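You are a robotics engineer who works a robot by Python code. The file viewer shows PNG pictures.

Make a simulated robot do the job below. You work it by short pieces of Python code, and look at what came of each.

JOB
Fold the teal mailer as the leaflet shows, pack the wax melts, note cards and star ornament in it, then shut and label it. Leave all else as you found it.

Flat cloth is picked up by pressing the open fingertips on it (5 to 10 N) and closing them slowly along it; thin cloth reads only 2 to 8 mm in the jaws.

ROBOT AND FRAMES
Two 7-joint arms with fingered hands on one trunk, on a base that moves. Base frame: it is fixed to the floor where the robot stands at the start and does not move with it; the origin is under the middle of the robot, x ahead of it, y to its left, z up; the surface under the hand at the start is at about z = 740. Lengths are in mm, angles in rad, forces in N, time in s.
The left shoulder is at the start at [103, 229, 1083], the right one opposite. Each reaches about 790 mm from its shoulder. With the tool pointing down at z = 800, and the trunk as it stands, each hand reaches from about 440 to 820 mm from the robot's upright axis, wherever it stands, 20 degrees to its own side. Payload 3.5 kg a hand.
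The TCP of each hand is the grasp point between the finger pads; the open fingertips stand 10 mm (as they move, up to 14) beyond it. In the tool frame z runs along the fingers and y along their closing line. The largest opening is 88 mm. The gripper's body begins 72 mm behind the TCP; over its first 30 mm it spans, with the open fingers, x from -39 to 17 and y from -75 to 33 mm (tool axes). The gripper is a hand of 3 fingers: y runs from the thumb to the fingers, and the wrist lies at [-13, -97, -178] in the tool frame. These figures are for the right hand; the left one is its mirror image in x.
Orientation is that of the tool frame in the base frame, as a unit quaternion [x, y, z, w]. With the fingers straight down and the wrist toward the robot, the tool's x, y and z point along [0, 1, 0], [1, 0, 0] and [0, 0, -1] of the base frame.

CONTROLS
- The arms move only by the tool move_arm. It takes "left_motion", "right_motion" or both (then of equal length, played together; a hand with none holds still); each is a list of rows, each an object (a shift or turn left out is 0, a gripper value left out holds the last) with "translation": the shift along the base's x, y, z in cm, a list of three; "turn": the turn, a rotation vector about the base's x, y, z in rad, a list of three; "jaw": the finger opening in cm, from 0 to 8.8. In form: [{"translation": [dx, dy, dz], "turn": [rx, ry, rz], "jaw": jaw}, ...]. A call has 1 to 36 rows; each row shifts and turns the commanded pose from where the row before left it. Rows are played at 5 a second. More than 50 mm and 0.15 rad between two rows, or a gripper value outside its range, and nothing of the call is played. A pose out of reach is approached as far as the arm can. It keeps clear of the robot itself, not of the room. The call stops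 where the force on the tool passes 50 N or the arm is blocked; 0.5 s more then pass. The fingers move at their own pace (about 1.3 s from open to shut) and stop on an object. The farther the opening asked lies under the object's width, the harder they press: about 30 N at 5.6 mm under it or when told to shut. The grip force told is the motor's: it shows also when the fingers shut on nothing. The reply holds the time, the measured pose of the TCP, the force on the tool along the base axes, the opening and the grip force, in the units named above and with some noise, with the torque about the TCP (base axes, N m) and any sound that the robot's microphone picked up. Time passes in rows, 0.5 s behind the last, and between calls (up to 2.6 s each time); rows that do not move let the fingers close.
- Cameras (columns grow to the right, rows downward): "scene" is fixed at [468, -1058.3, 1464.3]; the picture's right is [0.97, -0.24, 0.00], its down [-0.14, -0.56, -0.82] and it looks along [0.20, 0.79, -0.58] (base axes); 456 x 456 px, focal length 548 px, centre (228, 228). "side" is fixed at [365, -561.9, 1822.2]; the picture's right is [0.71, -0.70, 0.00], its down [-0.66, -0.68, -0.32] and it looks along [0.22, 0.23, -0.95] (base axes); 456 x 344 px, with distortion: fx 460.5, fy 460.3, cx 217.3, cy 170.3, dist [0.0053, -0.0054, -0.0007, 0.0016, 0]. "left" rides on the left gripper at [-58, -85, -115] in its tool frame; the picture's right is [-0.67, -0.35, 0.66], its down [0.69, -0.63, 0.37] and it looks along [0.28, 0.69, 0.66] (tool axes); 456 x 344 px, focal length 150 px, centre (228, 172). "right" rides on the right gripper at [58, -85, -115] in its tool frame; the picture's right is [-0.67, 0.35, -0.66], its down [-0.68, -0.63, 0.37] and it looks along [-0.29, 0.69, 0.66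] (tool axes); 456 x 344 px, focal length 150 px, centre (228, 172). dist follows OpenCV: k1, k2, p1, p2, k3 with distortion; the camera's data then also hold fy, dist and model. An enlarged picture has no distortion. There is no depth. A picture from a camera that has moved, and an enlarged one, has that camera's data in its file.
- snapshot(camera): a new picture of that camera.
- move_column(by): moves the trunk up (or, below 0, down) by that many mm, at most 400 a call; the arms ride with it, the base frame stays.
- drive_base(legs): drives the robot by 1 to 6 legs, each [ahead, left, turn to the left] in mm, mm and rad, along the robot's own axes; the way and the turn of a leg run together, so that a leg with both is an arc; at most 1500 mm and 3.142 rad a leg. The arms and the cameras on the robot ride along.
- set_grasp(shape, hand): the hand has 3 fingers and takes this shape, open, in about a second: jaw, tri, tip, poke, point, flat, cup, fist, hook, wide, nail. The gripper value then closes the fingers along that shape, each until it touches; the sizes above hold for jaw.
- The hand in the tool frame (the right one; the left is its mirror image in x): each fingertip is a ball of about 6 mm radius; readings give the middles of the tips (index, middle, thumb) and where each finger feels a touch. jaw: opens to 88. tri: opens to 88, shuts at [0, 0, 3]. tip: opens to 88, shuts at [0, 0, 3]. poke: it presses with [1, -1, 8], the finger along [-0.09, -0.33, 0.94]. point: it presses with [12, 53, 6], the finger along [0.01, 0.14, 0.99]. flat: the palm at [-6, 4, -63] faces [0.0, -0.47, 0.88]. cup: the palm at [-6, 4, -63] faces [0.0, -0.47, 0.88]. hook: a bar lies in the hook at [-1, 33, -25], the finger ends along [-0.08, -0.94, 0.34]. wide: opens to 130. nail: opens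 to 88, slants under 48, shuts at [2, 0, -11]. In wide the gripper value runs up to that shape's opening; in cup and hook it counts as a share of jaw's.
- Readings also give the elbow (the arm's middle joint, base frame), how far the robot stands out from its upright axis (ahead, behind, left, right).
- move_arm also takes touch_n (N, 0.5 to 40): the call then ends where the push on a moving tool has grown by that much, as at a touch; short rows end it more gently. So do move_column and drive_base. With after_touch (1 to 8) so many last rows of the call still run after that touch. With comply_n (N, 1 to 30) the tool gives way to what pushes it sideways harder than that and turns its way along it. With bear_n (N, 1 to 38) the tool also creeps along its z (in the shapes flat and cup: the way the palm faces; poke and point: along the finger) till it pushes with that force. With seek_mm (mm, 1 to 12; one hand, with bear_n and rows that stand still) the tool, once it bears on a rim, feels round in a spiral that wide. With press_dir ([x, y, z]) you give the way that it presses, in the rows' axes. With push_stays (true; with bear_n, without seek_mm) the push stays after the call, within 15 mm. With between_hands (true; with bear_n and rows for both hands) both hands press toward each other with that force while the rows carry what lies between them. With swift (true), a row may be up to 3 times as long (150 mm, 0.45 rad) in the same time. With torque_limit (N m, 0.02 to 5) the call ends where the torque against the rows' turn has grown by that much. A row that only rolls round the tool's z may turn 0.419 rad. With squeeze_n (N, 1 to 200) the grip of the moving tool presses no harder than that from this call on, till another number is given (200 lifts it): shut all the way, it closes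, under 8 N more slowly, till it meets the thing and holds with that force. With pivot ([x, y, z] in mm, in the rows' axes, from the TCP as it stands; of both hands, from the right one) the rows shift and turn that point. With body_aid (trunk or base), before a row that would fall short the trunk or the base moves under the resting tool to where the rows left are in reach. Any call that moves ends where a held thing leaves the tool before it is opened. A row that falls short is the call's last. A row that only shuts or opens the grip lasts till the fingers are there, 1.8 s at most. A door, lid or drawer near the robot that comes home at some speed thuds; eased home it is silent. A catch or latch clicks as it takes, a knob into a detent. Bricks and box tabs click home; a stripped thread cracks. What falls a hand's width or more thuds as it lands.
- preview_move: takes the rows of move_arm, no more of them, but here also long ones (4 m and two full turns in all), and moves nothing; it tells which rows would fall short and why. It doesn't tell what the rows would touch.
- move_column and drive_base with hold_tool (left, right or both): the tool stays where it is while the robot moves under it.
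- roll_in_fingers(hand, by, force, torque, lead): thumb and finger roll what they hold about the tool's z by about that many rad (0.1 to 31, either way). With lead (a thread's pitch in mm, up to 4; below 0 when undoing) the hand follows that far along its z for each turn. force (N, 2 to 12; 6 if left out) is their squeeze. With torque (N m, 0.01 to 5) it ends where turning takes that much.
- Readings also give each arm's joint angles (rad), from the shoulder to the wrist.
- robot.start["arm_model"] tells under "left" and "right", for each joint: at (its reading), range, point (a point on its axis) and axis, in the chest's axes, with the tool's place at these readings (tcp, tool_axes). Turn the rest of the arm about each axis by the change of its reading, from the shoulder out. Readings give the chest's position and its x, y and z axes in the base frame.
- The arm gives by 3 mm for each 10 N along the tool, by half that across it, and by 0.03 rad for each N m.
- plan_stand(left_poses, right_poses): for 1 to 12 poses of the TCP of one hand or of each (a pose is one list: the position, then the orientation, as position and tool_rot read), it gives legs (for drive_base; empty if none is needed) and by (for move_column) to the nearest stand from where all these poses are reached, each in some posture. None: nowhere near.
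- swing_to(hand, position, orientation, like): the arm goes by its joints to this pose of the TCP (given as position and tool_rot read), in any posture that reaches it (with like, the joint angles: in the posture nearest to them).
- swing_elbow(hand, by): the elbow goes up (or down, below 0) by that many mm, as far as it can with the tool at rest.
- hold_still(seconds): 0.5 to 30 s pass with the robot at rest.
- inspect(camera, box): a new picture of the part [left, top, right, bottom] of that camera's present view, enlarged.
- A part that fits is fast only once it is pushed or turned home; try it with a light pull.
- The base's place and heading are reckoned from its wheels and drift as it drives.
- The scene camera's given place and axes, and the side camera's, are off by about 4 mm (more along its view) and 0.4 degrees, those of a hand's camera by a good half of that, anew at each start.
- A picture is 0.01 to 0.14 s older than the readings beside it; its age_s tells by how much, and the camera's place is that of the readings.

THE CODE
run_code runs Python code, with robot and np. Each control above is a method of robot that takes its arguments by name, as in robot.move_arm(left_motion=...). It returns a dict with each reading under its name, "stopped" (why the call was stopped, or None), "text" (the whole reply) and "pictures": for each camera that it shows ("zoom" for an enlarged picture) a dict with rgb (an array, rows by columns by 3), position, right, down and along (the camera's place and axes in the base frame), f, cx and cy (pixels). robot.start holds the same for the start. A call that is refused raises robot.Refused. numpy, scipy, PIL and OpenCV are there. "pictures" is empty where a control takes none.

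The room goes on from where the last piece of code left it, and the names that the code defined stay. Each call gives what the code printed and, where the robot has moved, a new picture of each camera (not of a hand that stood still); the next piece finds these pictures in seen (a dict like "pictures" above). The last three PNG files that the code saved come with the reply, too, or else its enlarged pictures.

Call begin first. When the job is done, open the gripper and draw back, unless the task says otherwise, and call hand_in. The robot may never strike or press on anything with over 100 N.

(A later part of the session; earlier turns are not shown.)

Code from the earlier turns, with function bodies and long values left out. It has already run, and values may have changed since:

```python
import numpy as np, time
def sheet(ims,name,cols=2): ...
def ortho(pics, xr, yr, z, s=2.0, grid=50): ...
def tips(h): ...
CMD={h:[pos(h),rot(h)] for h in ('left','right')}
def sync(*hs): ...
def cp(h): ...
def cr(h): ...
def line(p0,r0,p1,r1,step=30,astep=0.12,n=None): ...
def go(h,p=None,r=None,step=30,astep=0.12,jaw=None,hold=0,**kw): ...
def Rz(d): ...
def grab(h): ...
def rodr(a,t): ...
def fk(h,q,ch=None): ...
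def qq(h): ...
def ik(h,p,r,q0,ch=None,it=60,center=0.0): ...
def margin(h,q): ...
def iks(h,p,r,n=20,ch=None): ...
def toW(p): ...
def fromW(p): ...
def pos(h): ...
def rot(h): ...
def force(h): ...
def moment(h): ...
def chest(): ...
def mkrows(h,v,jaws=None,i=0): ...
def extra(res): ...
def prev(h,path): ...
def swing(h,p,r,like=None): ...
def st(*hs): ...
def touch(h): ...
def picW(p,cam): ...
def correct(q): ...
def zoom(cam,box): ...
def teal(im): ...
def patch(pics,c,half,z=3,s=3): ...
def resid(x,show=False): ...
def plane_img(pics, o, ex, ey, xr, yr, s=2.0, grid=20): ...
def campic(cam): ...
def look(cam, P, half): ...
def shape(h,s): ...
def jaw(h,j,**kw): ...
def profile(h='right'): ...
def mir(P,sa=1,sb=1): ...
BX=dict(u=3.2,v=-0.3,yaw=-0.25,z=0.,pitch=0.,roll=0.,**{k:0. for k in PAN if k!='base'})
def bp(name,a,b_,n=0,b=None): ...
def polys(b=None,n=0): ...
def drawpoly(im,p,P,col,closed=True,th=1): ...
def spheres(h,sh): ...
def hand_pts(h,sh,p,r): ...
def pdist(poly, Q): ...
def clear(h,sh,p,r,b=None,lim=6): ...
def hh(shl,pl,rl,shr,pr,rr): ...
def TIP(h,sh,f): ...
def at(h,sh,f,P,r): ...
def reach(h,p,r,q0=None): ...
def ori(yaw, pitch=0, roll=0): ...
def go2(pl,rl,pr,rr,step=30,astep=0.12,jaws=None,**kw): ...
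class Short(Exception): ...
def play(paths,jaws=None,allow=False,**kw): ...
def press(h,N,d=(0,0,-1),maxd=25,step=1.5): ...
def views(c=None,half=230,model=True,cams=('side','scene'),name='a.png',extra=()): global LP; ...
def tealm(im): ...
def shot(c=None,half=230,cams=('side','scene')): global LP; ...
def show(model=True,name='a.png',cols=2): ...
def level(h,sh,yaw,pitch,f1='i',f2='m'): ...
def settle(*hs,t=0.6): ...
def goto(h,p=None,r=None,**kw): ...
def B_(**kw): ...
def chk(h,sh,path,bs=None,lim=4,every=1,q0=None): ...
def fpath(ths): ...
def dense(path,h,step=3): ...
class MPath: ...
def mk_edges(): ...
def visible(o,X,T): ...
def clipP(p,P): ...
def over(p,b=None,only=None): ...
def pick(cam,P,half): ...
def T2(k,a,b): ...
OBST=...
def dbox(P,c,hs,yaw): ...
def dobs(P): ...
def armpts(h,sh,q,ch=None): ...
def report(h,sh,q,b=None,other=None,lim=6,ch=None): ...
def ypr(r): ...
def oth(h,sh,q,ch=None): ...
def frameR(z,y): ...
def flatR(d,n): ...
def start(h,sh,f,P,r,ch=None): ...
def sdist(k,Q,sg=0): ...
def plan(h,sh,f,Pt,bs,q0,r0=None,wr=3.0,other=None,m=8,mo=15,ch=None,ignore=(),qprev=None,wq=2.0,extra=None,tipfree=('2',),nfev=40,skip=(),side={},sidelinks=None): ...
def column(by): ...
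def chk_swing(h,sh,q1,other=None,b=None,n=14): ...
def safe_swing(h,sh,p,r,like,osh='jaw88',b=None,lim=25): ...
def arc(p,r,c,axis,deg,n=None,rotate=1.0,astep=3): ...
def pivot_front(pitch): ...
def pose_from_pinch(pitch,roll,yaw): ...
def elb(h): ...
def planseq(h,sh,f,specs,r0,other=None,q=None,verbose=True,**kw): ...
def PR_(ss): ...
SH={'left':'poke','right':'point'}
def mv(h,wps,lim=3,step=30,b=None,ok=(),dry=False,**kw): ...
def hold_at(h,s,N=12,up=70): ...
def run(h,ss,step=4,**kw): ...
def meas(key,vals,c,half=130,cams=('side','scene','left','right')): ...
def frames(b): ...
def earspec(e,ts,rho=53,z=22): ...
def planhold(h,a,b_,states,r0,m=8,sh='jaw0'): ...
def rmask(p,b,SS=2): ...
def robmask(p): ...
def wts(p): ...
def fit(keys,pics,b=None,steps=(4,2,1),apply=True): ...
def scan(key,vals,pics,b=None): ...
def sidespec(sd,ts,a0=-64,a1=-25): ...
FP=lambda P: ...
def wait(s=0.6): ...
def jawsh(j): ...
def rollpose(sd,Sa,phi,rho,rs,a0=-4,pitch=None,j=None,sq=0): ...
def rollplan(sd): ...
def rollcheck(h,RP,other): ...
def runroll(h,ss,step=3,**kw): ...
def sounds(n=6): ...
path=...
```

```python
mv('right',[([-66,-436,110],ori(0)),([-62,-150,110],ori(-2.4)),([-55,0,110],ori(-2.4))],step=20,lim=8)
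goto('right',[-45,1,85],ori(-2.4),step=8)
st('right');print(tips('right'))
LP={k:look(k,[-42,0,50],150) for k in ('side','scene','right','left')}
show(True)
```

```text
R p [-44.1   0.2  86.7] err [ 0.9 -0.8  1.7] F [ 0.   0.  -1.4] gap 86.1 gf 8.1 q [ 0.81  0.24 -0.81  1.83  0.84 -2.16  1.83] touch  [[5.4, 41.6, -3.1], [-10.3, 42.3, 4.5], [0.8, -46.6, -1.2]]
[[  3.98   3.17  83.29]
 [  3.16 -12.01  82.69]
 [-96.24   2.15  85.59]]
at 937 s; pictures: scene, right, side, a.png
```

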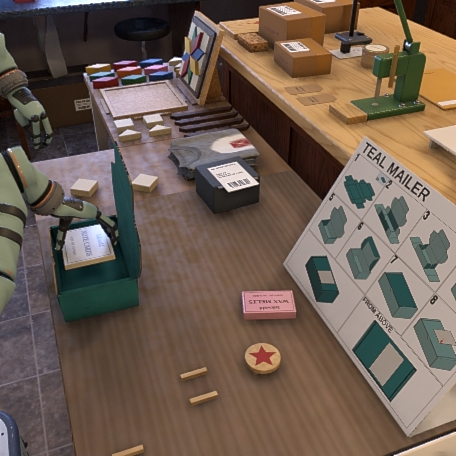

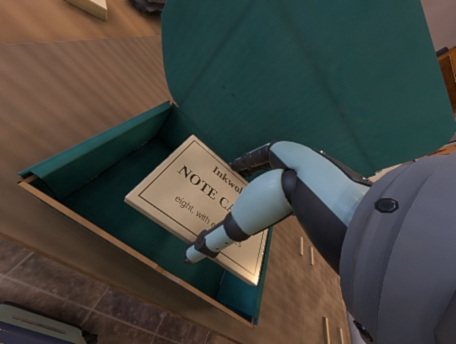

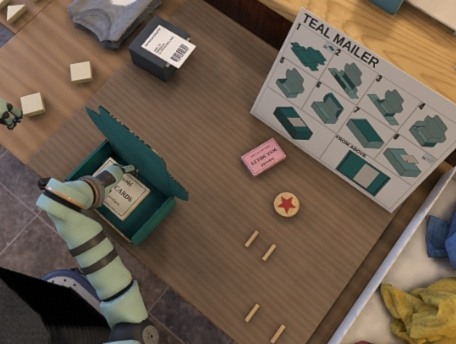

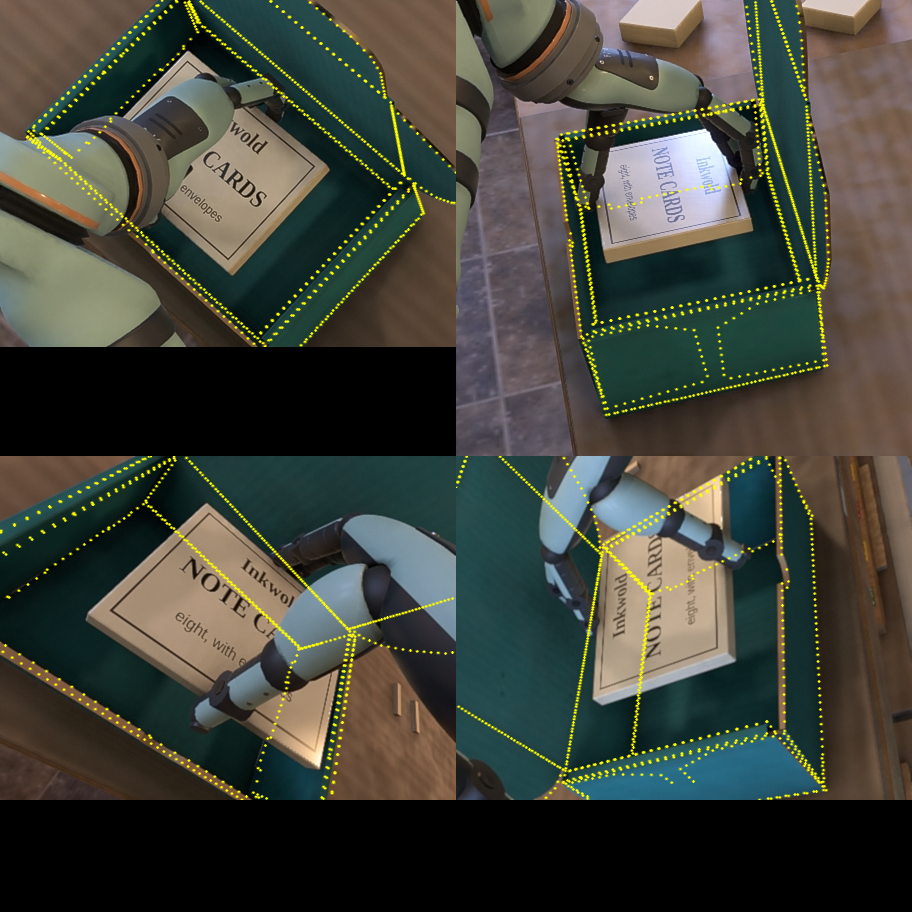

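```python
sync('right')
r=go('right',[-44.5,1,24],ori(-2.4),step=6,touch_n=3)
wait();st('right');print(tips('right'))
if not r['stopped']:
    r=go('right',[-44.5,1,7],ori(-2.4),step=1.5,touch_n=2)
    wait();st('right');print(tips('right'))
LP={k:look(k,[-42,0,30],130) for k in ('side','scene','right','left')}
show(False)
```

```text
R p [-43.9   0.5  22.6] err [ 0.6 -0.5 -1.4] F [-0.6 -0.2  0. ] gap 86.5 gf 8.0 q [ 0.79  0.28 -0.94  1.71  0.69 -1.9   1.8 ] touch  [[5.7, 41.5, -2.4], [-10.4, 41.9, 3.6], [0.3, -46.6, -0.9]]
[[  4.12   3.55  19.36]
 [  2.14 -11.39  18.68]
 [-96.1    2.37  21.33]]
>> stopped in row 10 (right hand): the force on the tool changed by as much as was asked; the commanded pose now lies on the row's line, as far along as the tool got
R p [-43.1   1.6  12.9] err [-0.1  0.   0. ] F [-0.4 -0.3 -0.3] gap 86.1 gf 8.2 q [ 0.78  0.28 -0.96  1.69  0.66 -1.85  1.79] touch  [[5.8, 41.9, -1.5], [-9.3, 43.0, 3.8], [0.0, -47.0, -1.2]]
[[  4.96   4.67   9.68]
 [  3.46 -10.68   8.35]
 [-94.83   1.96  11.92]]
at 944 s; pictures: scene, right, side, a.png
```

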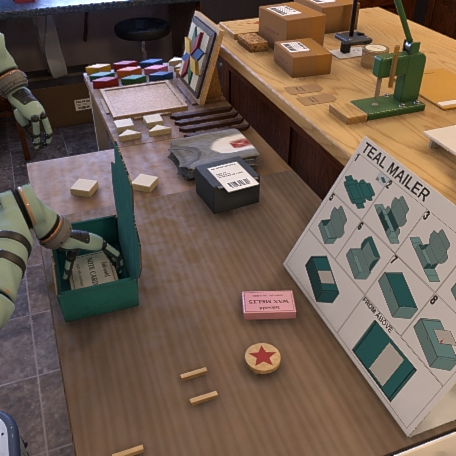

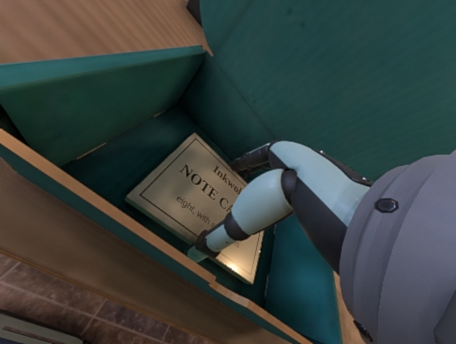

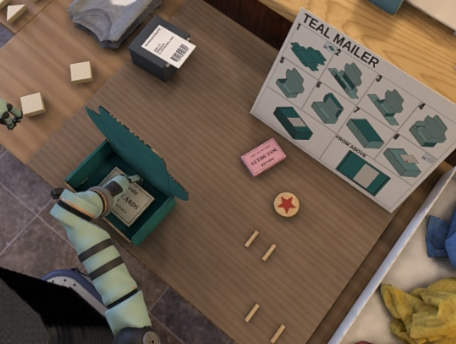

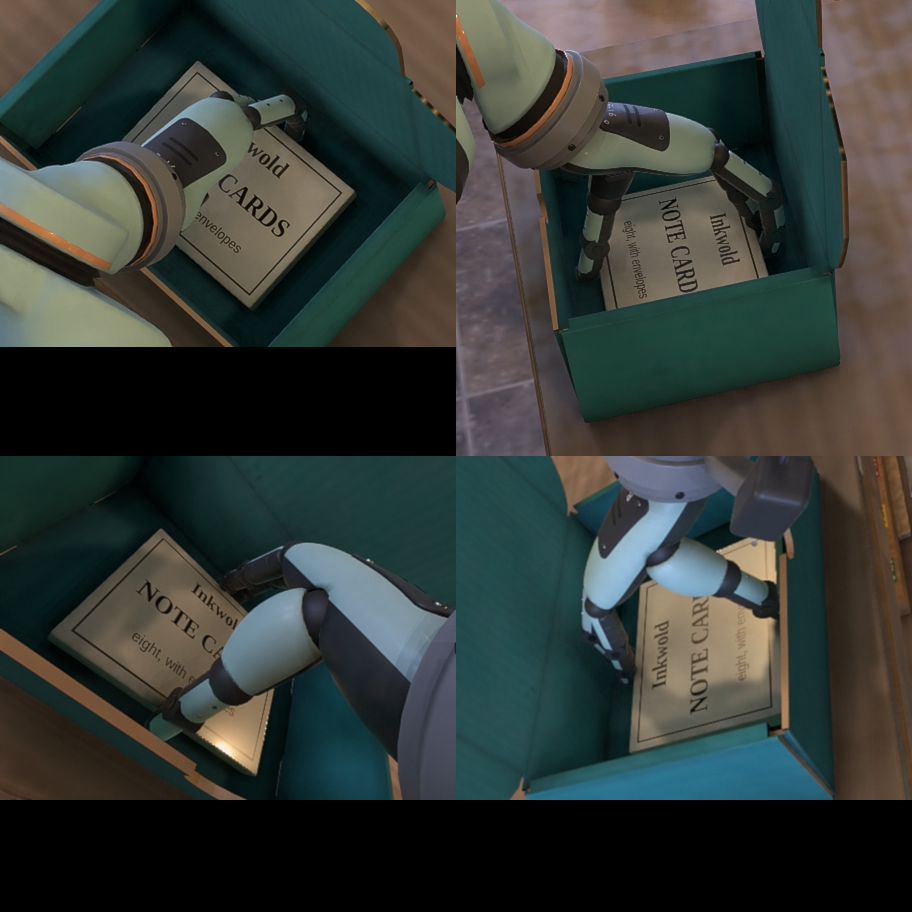

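```python
jaw('right',95);wait();st('right');print(tips('right'))
r=go('right',[-44,1,40],ori(-2.4),step=4,touch_n=3);wait();st('right')
if not r['stopped']:
    r=go('right',[-47,1,90],ori(-2.4),step=6,touch_n=3)
    go('right',[-60,-40,130],ori(-2.4),step=15)
LP={k:look(k,[-42,0,30],130) for k in ('side','scene','right','left')}
show(True)
```

```text
R p [-43.1   1.6  13. ] err [-0.1  0.   0.1] F [-0.2 -0.4 -0.2] gap 94.2 gf 0.1 q [ 0.78  0.28 -0.96  1.69  0.66 -1.85  1.79] touch None
[[  6.16   4.38  11.24]
 [  8.95 -10.25  10.75]
 [-97.26   3.81  13.45]]
R p [-44.4   0.5  41.6] err [-0.4 -0.5  1.6] F [ 0.6  0.4 -1.6] gap 94.7 gf 0.0 q [ 0.78  0.27 -0.9   1.75  0.72 -1.97  1.8 ] touch None
at 952 s; pictures: scene, right, side, a.png
```

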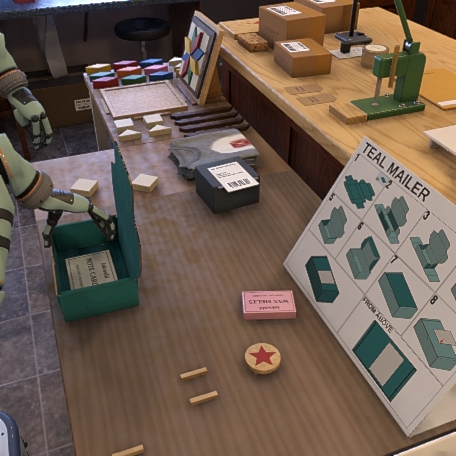

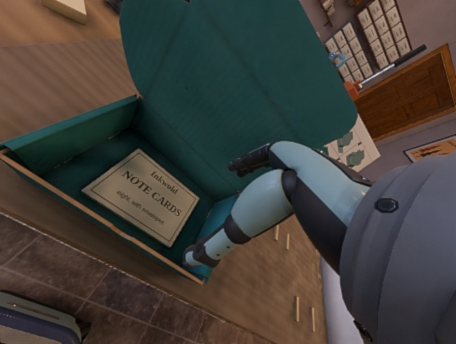

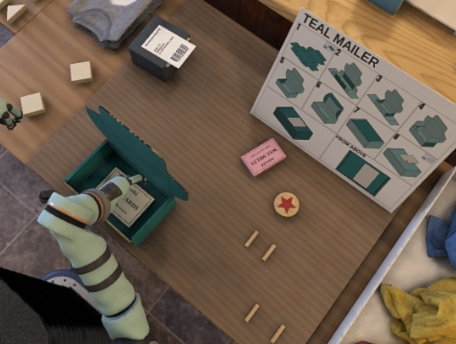

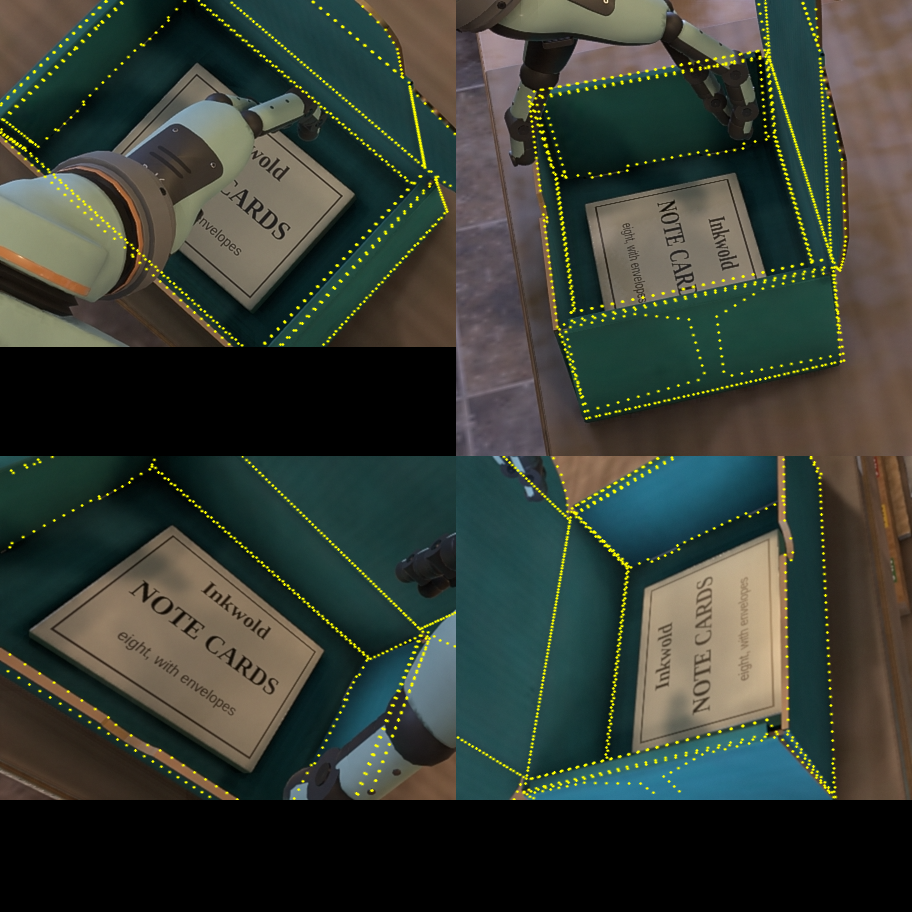

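```python
mv('right',[([-70,-300,150],ori(0))],step=25,lim=8)
for p,y in (([243,-202.5,10],-20),([243,-202.5,10],70),([184,-317,14],0),([184,-317,14],30)):
    print(p,y,prev('right',line(cp('right'),cr('right'),np.array(p,float),ori(y),step=60)))
pics=[look('side',[215,-260,10],120),look('scene',[215,-260,10],120)]
sheet([ortho([pics[0]],(130,310),(-370,-140),18,s=2.5,grid=20),ortho([pics[1]],(130,310),(-370,-140),18,s=2.5,grid=20)],'a.png',2)
```

```text
[243, -202.5, 10] -20 right hand would fall short: row 6 (row 6: the arm is stretched; short by 43.0 mm and 0.052 rad; the last pose is in reach with the trunk moved by -150.0 mm; with body_aid the robot looks for a place from which the rows are in reach)
[243, -202.5, 10] 70 right hand would fall short: row 9, 10, 11 (row 9: the arm is stretched; short by 28.0 mm and 0.087 rad; the last pose is in reach with the trunk moved by -200.0 mm; with body_aid the robot looks for a place from which the rows are in reach)
[184, -317, 14] 0 every row is in reach
[184, -317, 14] 30 right hand would fall short: row 5 (row 5: the arm is stretched; short by 16.0 mm and 0.035 rad; the last pose is in reach with the trunk moved by -100.0 mm; with body_aid the robot looks for a place from which the rows are in reach)
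at 956 s; pictures: scene, right, side, a.png
```

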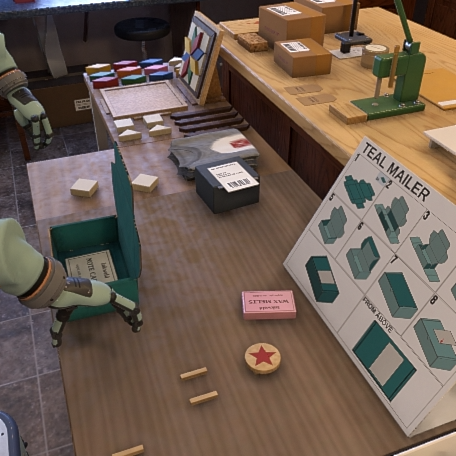

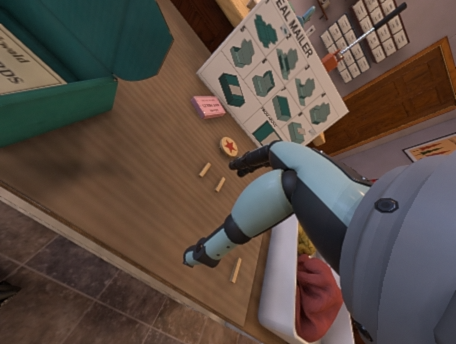

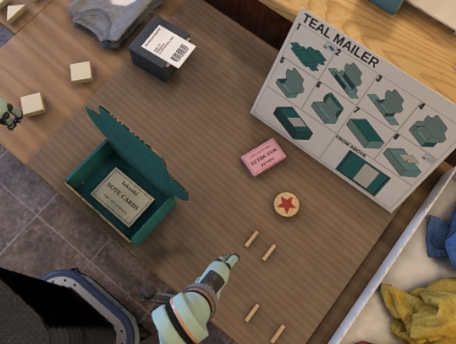

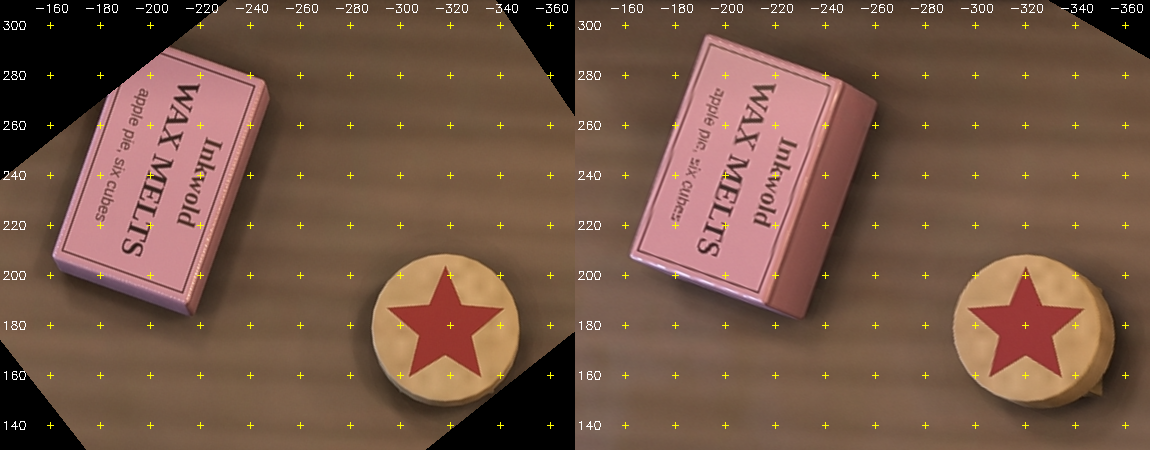

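```python
sync('left','right')
OBST['star']=((181,-318,8),(31,31,8),0)
OBST['wax']=((242.5,-203.5,9),(47,28,9),-20)
shape('right','jaw');SH['right']='jaw88'
mv('left',[([20,330,190],ori(-25,15))],lim=15)
mv('right',[([60,-300,130],ori(10,0))],lim=15)
column(-100);st();print(elb('left'),elb('right'))
print(prev('right',line(cp('right'),cr('right'),np.array([242.5,-203.5,10]),ori(70),step=60)))
```

```text
[] [-459.45    3.33  285.1 ]
L p [ 19.2 332.4 190.1] err [0. 0. 0.] F [0.4 0.2 0.4] gap 0.0 gf 25.2 q [ 0.62  1.03  0.33  2.05  1.75 -1.75  0.62] touch None
R p [  59.1 -300.5  134.5] err [0. 0. 0.] F [ 0.1 -0.8  0.6] gap 78.8 gf 0.0 q [ 0.86  0.97 -0.04  1.92  1.59 -1.99  1.04] touch None
[-296.89  490.59  140.9 ] [-240.35 -452.65  150.3 ]
right hand would fall short: row 8, 9 (row 8: the arm is stretched; short by 10.0 mm and 0.035 rad; the last pose is in reach with the trunk moved by -100.0 mm; with body_aid the robot looks for a place from which the rows are in reach)
at 965 s; pictures: scene, right, left, side
```

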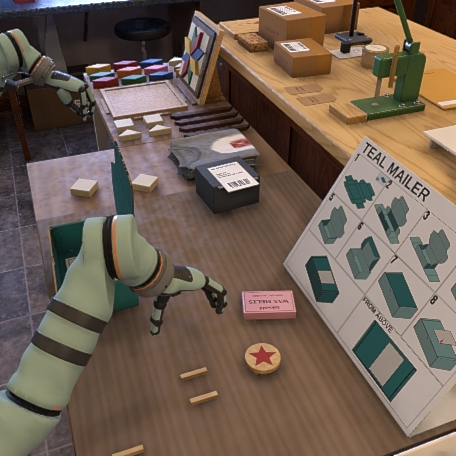

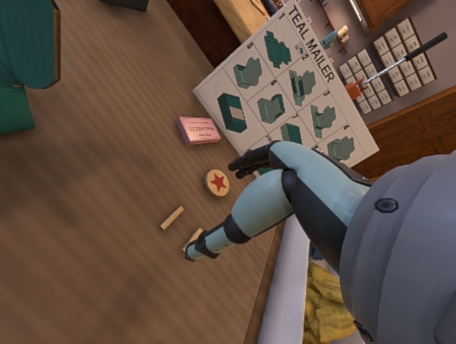

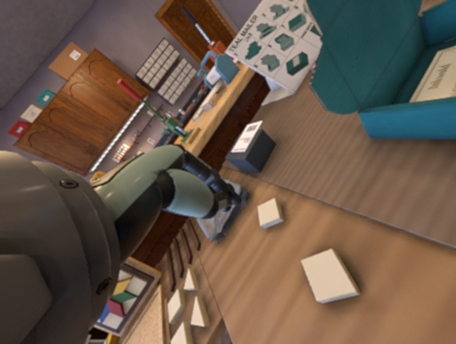

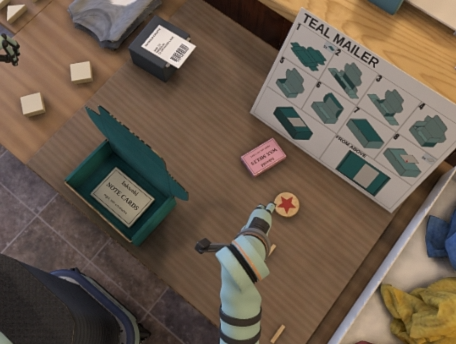

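```python
def wrist(h,p,r): return np.array(p)+r.apply([-13 if h=='right' else 13,-97,-178])
for roll in (-20,-10,0,10,20):
    r=ori(70,0,roll);p=np.array([242.5,-203.5,10])
    q,e=ik('right',p,r,qq('right'),center=0.15)
    print(roll,wrist('right',p,r),np.round(q,2),round(e,1),prev('right',line(cp('right'),cr('right'),p,r,step=60))[:130])
```

```text
-20 [ 163.6  -278.01  181.71] [ 1.35  0.48 -0.21  0.63  1.43 -1.33 -0.97] 0.0 every row is in reach
-10 [ 192.31 -288.46  187.55] [ 1.61  0.42  0.12  0.1   1.21 -1.38 -1.14] 15.8 right hand would fall short: row 9 (row 9: the arm is stretched; short by 13.0 mm and 0.052 rad; the last pose is in reach with th
0 [ 221.54 -299.1   188.  ] [ 1.64  0.45  0.24  0.03  1.13 -1.51 -1.02] 52.8 right hand would fall short: row 8, 9 (row 8: the arm is stretched; short by 10.0 mm and 0.035 rad; the last pose is in reach with
10 [ 250.4  -309.6   183.04] [ 1.44  0.41  0.37  0.46  1.17 -1.9  -0.64] 97.0 right hand would fall short: row 7, 8, 9 (row 7: the arm is stretched; short by 3.0 mm and 0.017 rad; no clear posture reaches the
20 [ 278.01 -319.65  172.82] [ 1.4   0.41  0.52  0.51  1.15 -2.05 -0.49] 141.8 right hand would fall short: row 8, 9, 10 (row 8: the arm is stretched; short by 25.0 mm and 0.105 rad; no clear posture reaches t
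at 968 s; pictures: scene, side
```

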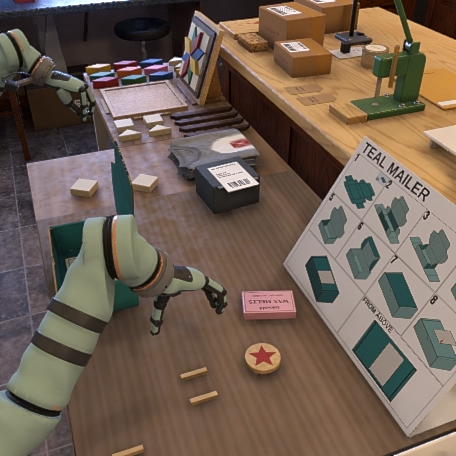

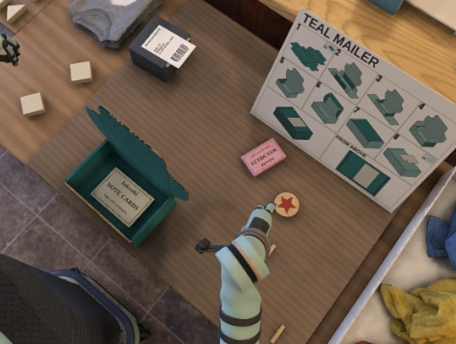

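```python
def boxpt(a,b_,z): return np.array([BX['u'],BX['v'],0])+Rz(BX['yaw']).apply([a,b_,z])
rw=ori(70,0,-20);rb=ori(87.6,0,-20)
for z in (110,60,23):
    q,e=ik('right',boxpt(8,-33,z),rb,qq('right'),center=0.15);print(z,np.round(q,2),e,report('right','jaw88',q,lim=15))
mv('right',[([200,-230,110],rw),([242.5,-203.5,60],rw)],lim=10,step=25)
goto('right',[242.5,-203.5,55],rw);st('right');print(tips('right'),elb('right'))
LP={k:look(k,[242,-203,30],100) for k in ('side','scene','right')}
show(False)
```

```text
110 [ 1.07  0.63 -0.5   2.13  1.63 -1.81  0.19] 2.448074508525493e-10 {}
60 [ 0.94  0.58 -0.52  2.11  1.49 -1.74  0.06] 2.504430334077371e-10 {'PR': (10.7, 't2'), 'IR': (8.6, 't2')}
23 [ 0.85  0.55 -0.53  2.08  1.39 -1.66 -0.05] 2.4832341822236556e-10 {'base': (10.8, 'i2'), 'IR': (9.2, 't2'), 'table': (13.4, 'i2')}
R p [ 242.8 -203.6   54.8] err [ 0.3 -0.1 -0.2] F [0.1 0.5 0.3] gap 78.8 gf 0.0 q [ 1.37  0.5  -0.15  0.76  1.42 -1.48 -0.82] touch None
[[ 255.76 -156.09   50.79]
 [ 269.22 -160.75   55.53]
 [ 226.08 -249.89   53.01]] [-124.64 -296.48  184.1 ]
at 978 s; pictures: scene, right, side, a.png
```

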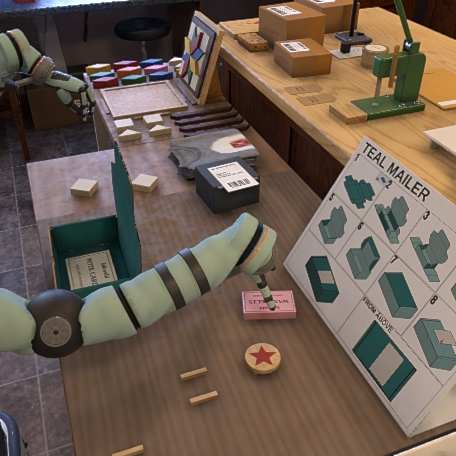

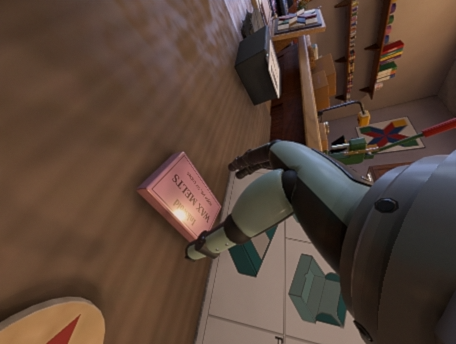

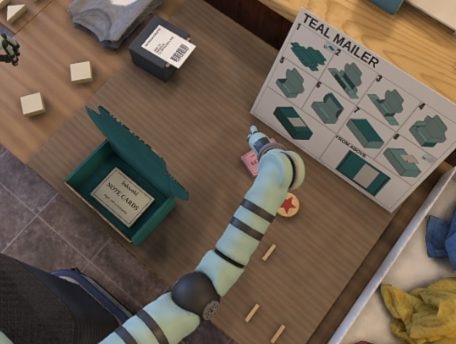

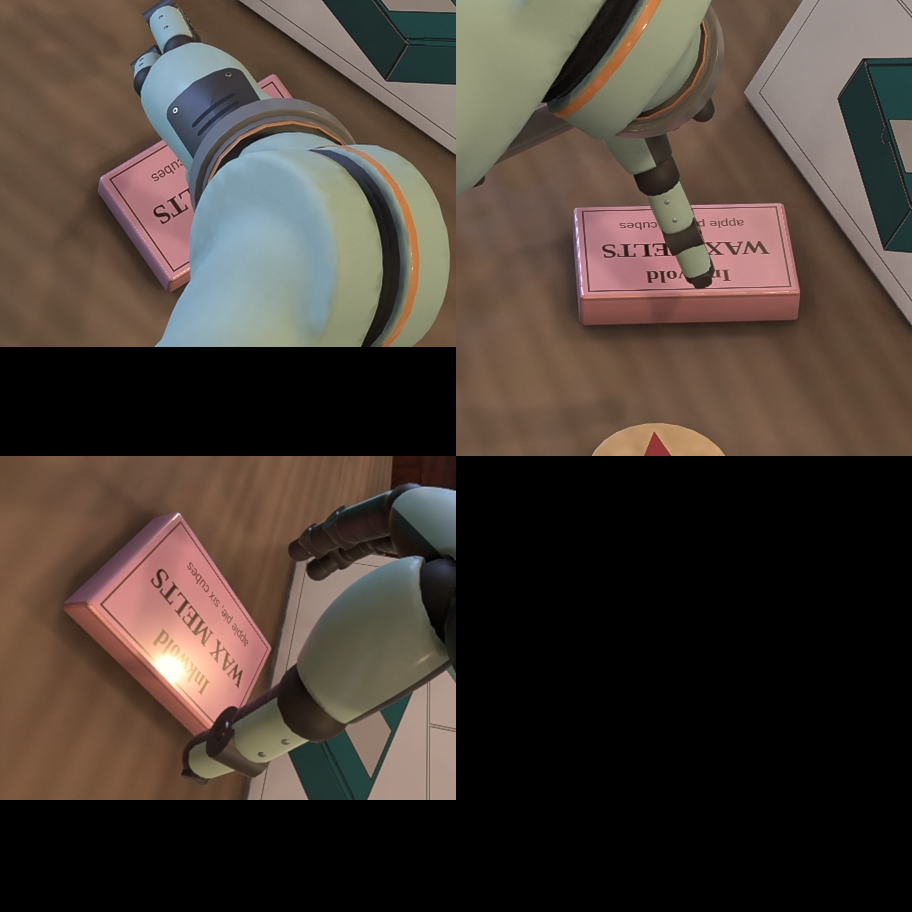

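```python
goto('right',[240.5,-203,25],rw,step=10)
go('right',[240.5,-203,13.5],rw,step=3,touch_n=4);wait();st('right');print(tips('right'))
jaw('right',66);wait(.5)
jaw('right',40,squeeze_n=10);wait();st('right');print(tips('right'))
sync('right')
go('right',cp('right')+[0,0,10],step=2.5);go('right',cp('right')+[0,0,35],step=7);wait();st('right')
LP={k:look(k,[242,-203,50],100) for k in ('side','scene','right')}
show(False)
```

```text
R p [ 240.7 -204.9   14.6] err [ 0.2 -1.9  1.1] F [ 0.9  0.6 -0.2] gap 78.8 gf 0.0 q [ 1.33  0.48 -0.15  0.7   1.4  -1.39 -0.92] touch None
[[ 253.58 -157.32   10.67]
 [ 267.05 -161.95   15.37]
 [ 224.13 -251.2    12.74]]
R p [ 240.9 -204.7   14.8] err [ 0.4 -1.7  1.3] F [0.3 0.8 0.9] gap 54.5 gf 10.1 q [ 1.33  0.48 -0.15  0.7   1.4  -1.39 -0.92] touch  [[4.6, 28.9, 4.1], [-9.0, 28.4, 3.2], [0.6, -28.7, 3.0]]
[[ 249.28 -172.54    9.08]
 [ 260.54 -177.25   14.46]
 [ 230.64 -236.62   11.36]]
R p [ 241.4 -203.9   58.7] err [ 0.5  0.8 -1.1] F [-0.6 -0.4 -0.1] gap 54.5 gf 10.1 q [ 1.35  0.51 -0.15  0.8   1.43 -1.5  -0.79] touch  [[5.7, 28.5, 4.3], [-8.1, 28.6, 2.5], [1.2, -28.6, 3.3]]
at 991 s; pictures: scene, right, side, a.png
```

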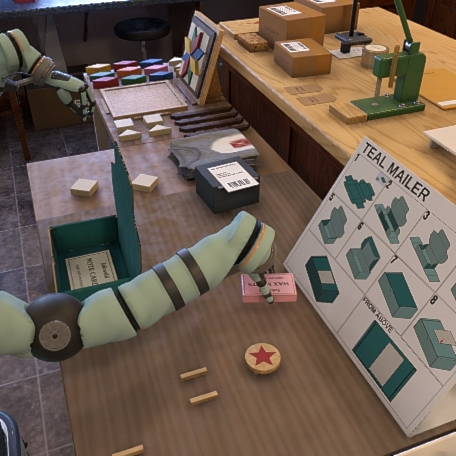

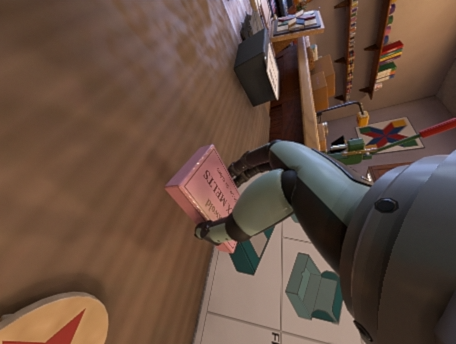

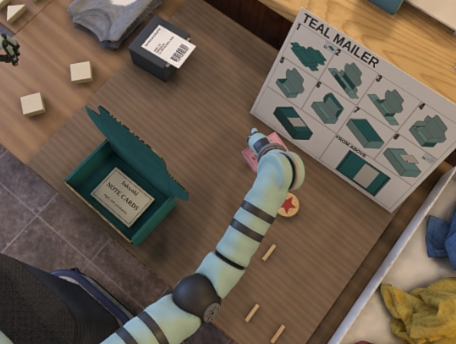

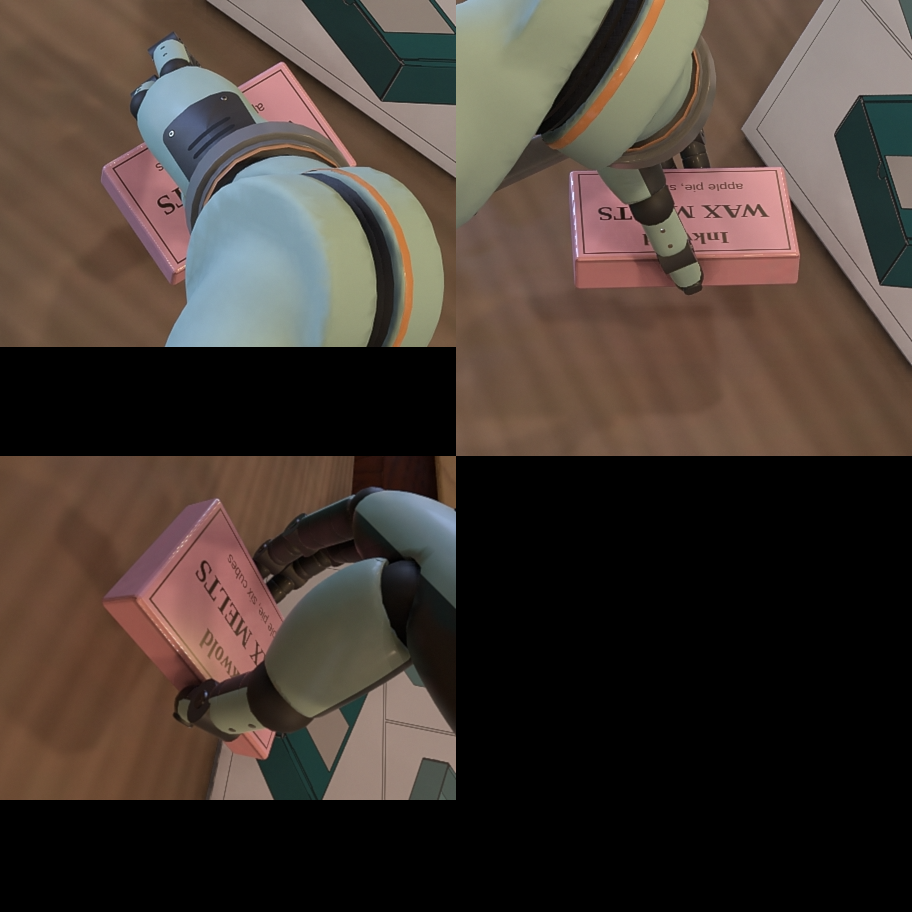

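```python
OBST.pop('wax');SH['right']='jaw88'
mv('right',[([200,-250,115],rw),([60,-275,115],ori(75,0,-20)),([-55,-250,115],rb),(boxpt(-12,-33,112),rb)],lim=10,step=22)
goto('right',boxpt(2,-33,90),rb,step=8);st('right')
LP={k:look(k,[-42,0,50],150) for k in ('side','scene','right','left')}
show(True)
```

```text
R p [-40.7 -33.6  90.4] err [ 0.3 -2.   0.4] F [ 0.   0.  -0.5] gap 54.5 gf 10.2 q [ 0.99  0.58 -0.48  2.16  1.58 -1.84  0.17] touch  [[5.4, 29.6, 4.0], [-9.1, 28.8, 2.5], [0.0, -28.6, 2.8]]
at 999 s; pictures: scene, right, side, a.png
```

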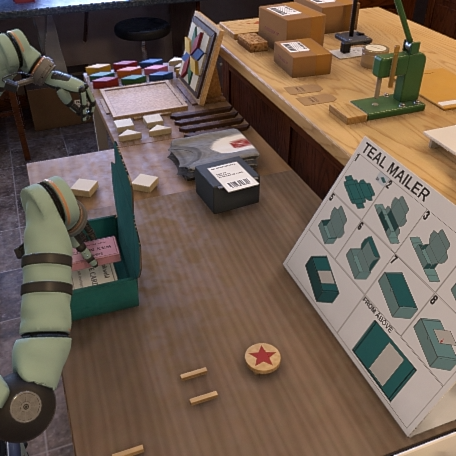

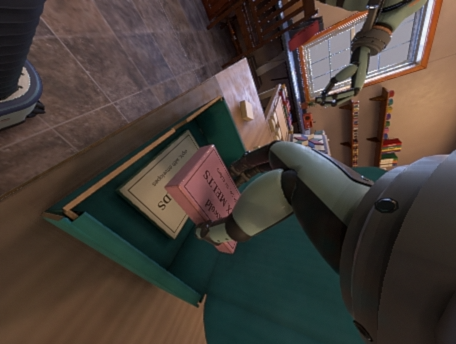

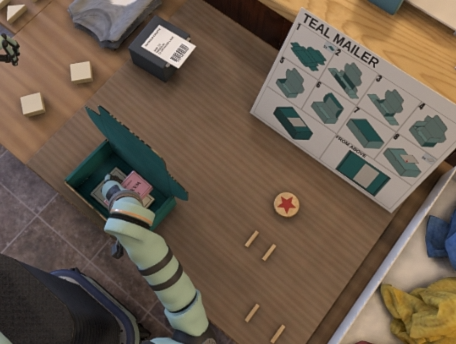

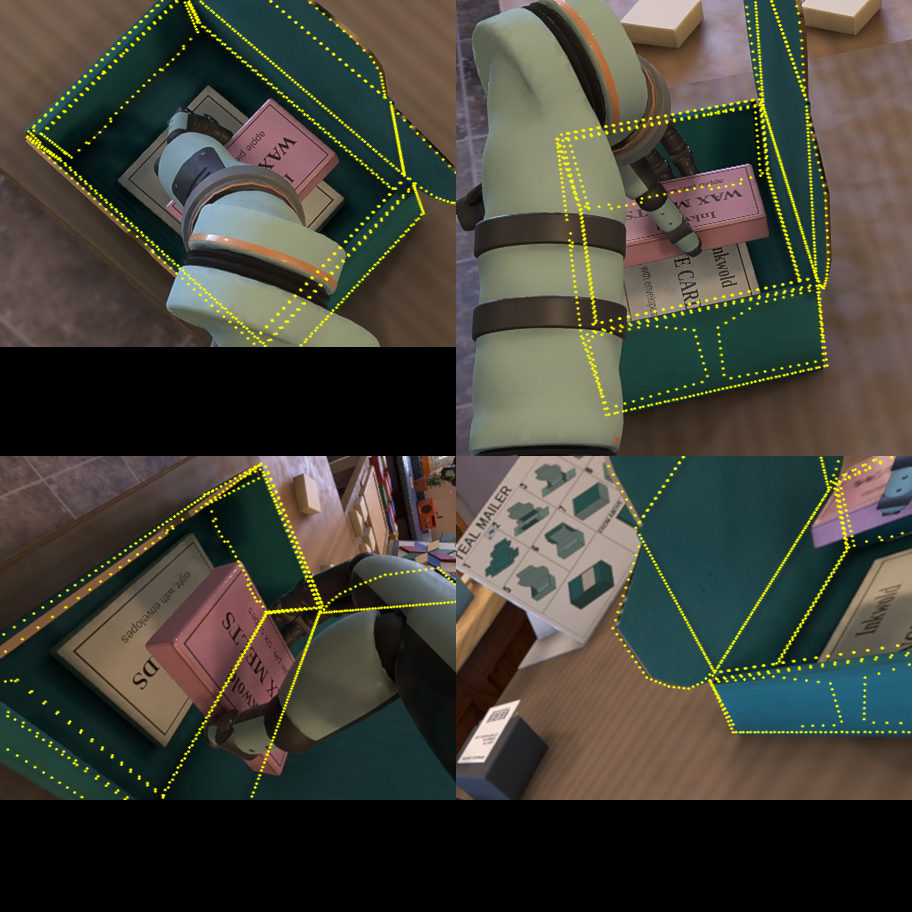

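```python
sync('right')
r=go('right',boxpt(0,-32,38),rb,step=6,touch_n=3);wait();st('right')
if not r['stopped']:
    r=go('right',boxpt(0,-32,22),rb,step=1.5,touch_n=2);wait();st('right');print(tips('right'))
    if r['stopped'] and 24<pos('right')[2]<33:
        jaw('right',68);wait();st('right')
        r=go('right',cp('right')+[0,0,70],step=6,touch_n=3)
        go('right',boxpt(-12,-40,125),rb,step=10)
LP={k:look(k,[-42,0,30],130) for k in ('side','scene','right','left')}
show(False)
```

```text
R p [-44.6 -31.1  39.8] err [-1.7 -0.6  1.8] F [-0.5 -0.  -0.5] gap 52.5 gf 10.4 q [ 0.86  0.52 -0.5   2.13  1.43 -1.77  0.03] touch  [[4.8, 29.6, 4.3], [-8.3, 28.7, 3.1], [0.8, -29.3, 2.0]]
>> stopped in row 10 (right hand): the force on the tool changed by as much as was asked; the commanded pose now lies on the row's line, as far along as the tool got
R p [-42.6 -30.5  27.7] err [0. 0. 0.] F [-0.2 -0.2 -0.1] gap 52.5 gf 9.5 q [ 0.82  0.5  -0.5   2.12  1.4  -1.75 -0.01] touch  [[4.8, 29.9, 4.7], [-8.4, 29.4, 3.0], [1.1, -28.6, 2.4]]
[[-44.4    2.05  22.57]
 [-32.08   1.56  27.28]
 [-44.79 -62.88  25.38]]
R p [-44.2 -31.1  27.3] err [-1.7 -0.5 -0.4] F [-0.5  0.4  0.3] gap 68.0 gf 0.1 q [ 0.82  0.5  -0.5   2.12  1.4  -1.75 -0.01] touch None
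at 1012 s; pictures: scene, right, side, a.png
```

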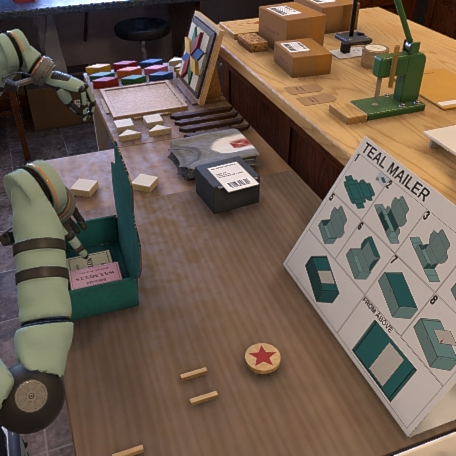

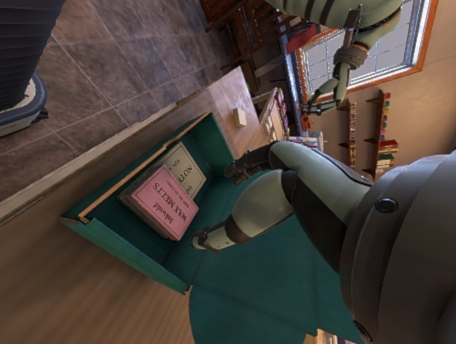

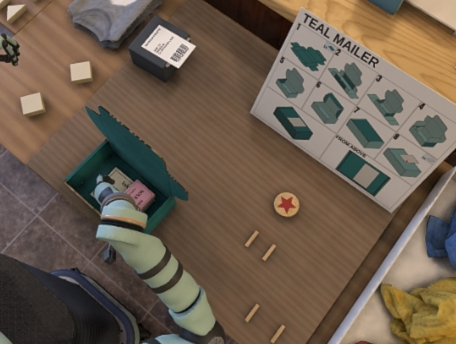

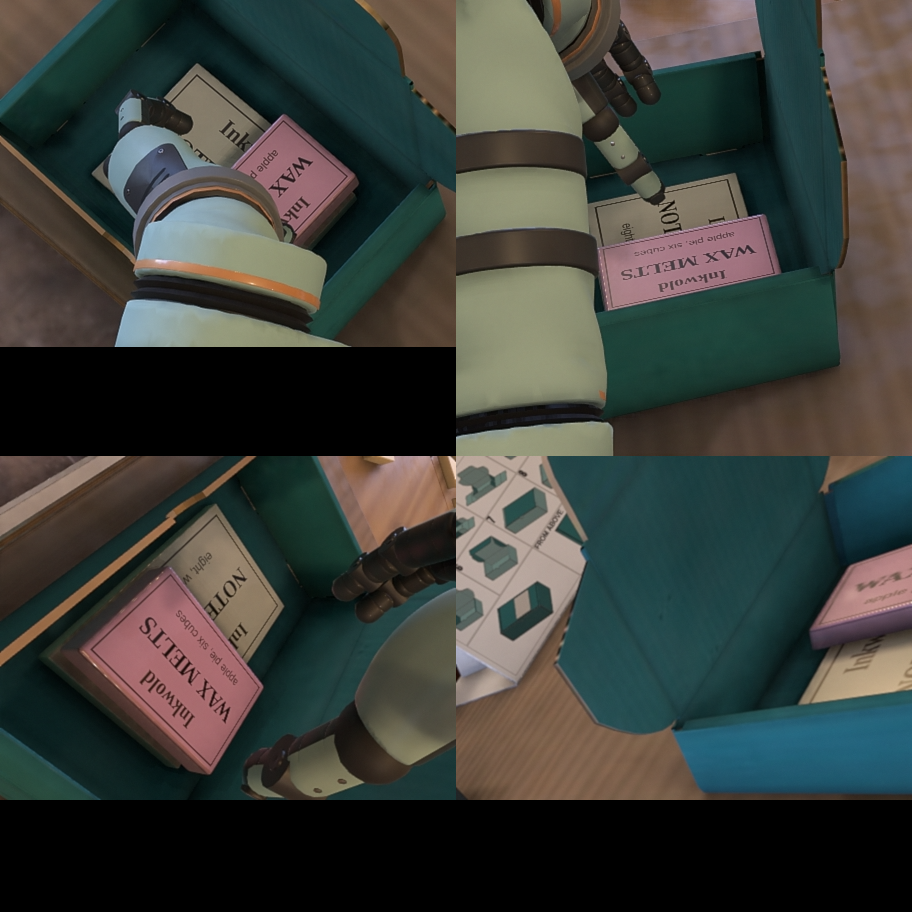

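```python
sync('right')
for yaw in (-2.4,15,30):
  for z in (110,20):
    q,e=ik('right',boxpt(0,34,z),ori(yaw),qq('right'),center=0.15);print(yaw,z,np.round(q,2),round(e,1),round(margin('right',q),2),report('right','jaw88',q,lim=15))
mv('right',[([-55,-250,125],ori(60,0,-10)),([80,-300,110],ori(10)),([181,-318,55],ori(0))],lim=10,step=25)
jaw('right',80)
goto('right',[181,-318,50],ori(0));st('right');print(tips('right'))
LP={k:look(k,[181,-318,20],70) for k in ('side','scene','right')}
sheet([p['rgb'] for p in LP.values()]+[ortho([LP['right']],(130,230),(-370,-260),15,s=4,grid=10)],'a.png',2)
```

```text
-2.4 110 [ 1.8   0.57 -1.29  2.    1.68 -2.14  2.54] 0.0 0.46 {'lid': (8.9, 'm1')}
-2.4 20 [ 0.97  0.13 -0.76  1.93  1.03 -2.55  2.07] 0.0 0.31 {'base': (8.4, 'm2'), 'F': (10.8, 't2'), 'B': (4.9, 'm1'), 'lid': (11.0, 'm0'), 'table': (11.0, 'm2')}
15 110 [ 1.53  0.56 -1.03  2.06  1.51 -2.14  2.09] 0.0 0.46 {'lid': (8.8, 'm1')}
15 20 [ 1.09  0.35 -0.88  1.99  1.09 -2.17  1.79] 0.0 0.52 {'base': (8.4, 'm2'), 'F': (13.1, 't2'), 'B': (4.7, 'm1'), 'lid': (10.9, 'm0'), 'table': (11.0, 'm2')}
30 110 [ 1.39  0.55 -0.87  2.06  1.44 -2.02  1.66] 0.0 0.45 {'lid': (12.8, 'm1')}
30 20 [ 1.06  0.41 -0.83  2.01  1.09 -1.94  1.41] 0.0 0.51 {'base': (8.4, 'm2'), 'B': (8.8, 'm1'), 'lid': (14.1, 'm0'), 'table': (11.0, 'm2')}
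R p [ 180.9 -317.9   49.1] err [-0.1  0.1 -0.9] F [ 0.7  0.1 -0.5] gap 80.5 gf 0.1 q [ 1.05  0.78 -0.24  1.33  1.14 -1.57  0.76] touch None
[[ 226.96 -313.16   45.18]
 [ 227.06 -327.46   46.71]
 [ 133.86 -318.21   46.8 ]]
at 1020 s; pictures: scene, right, side, a.png
```

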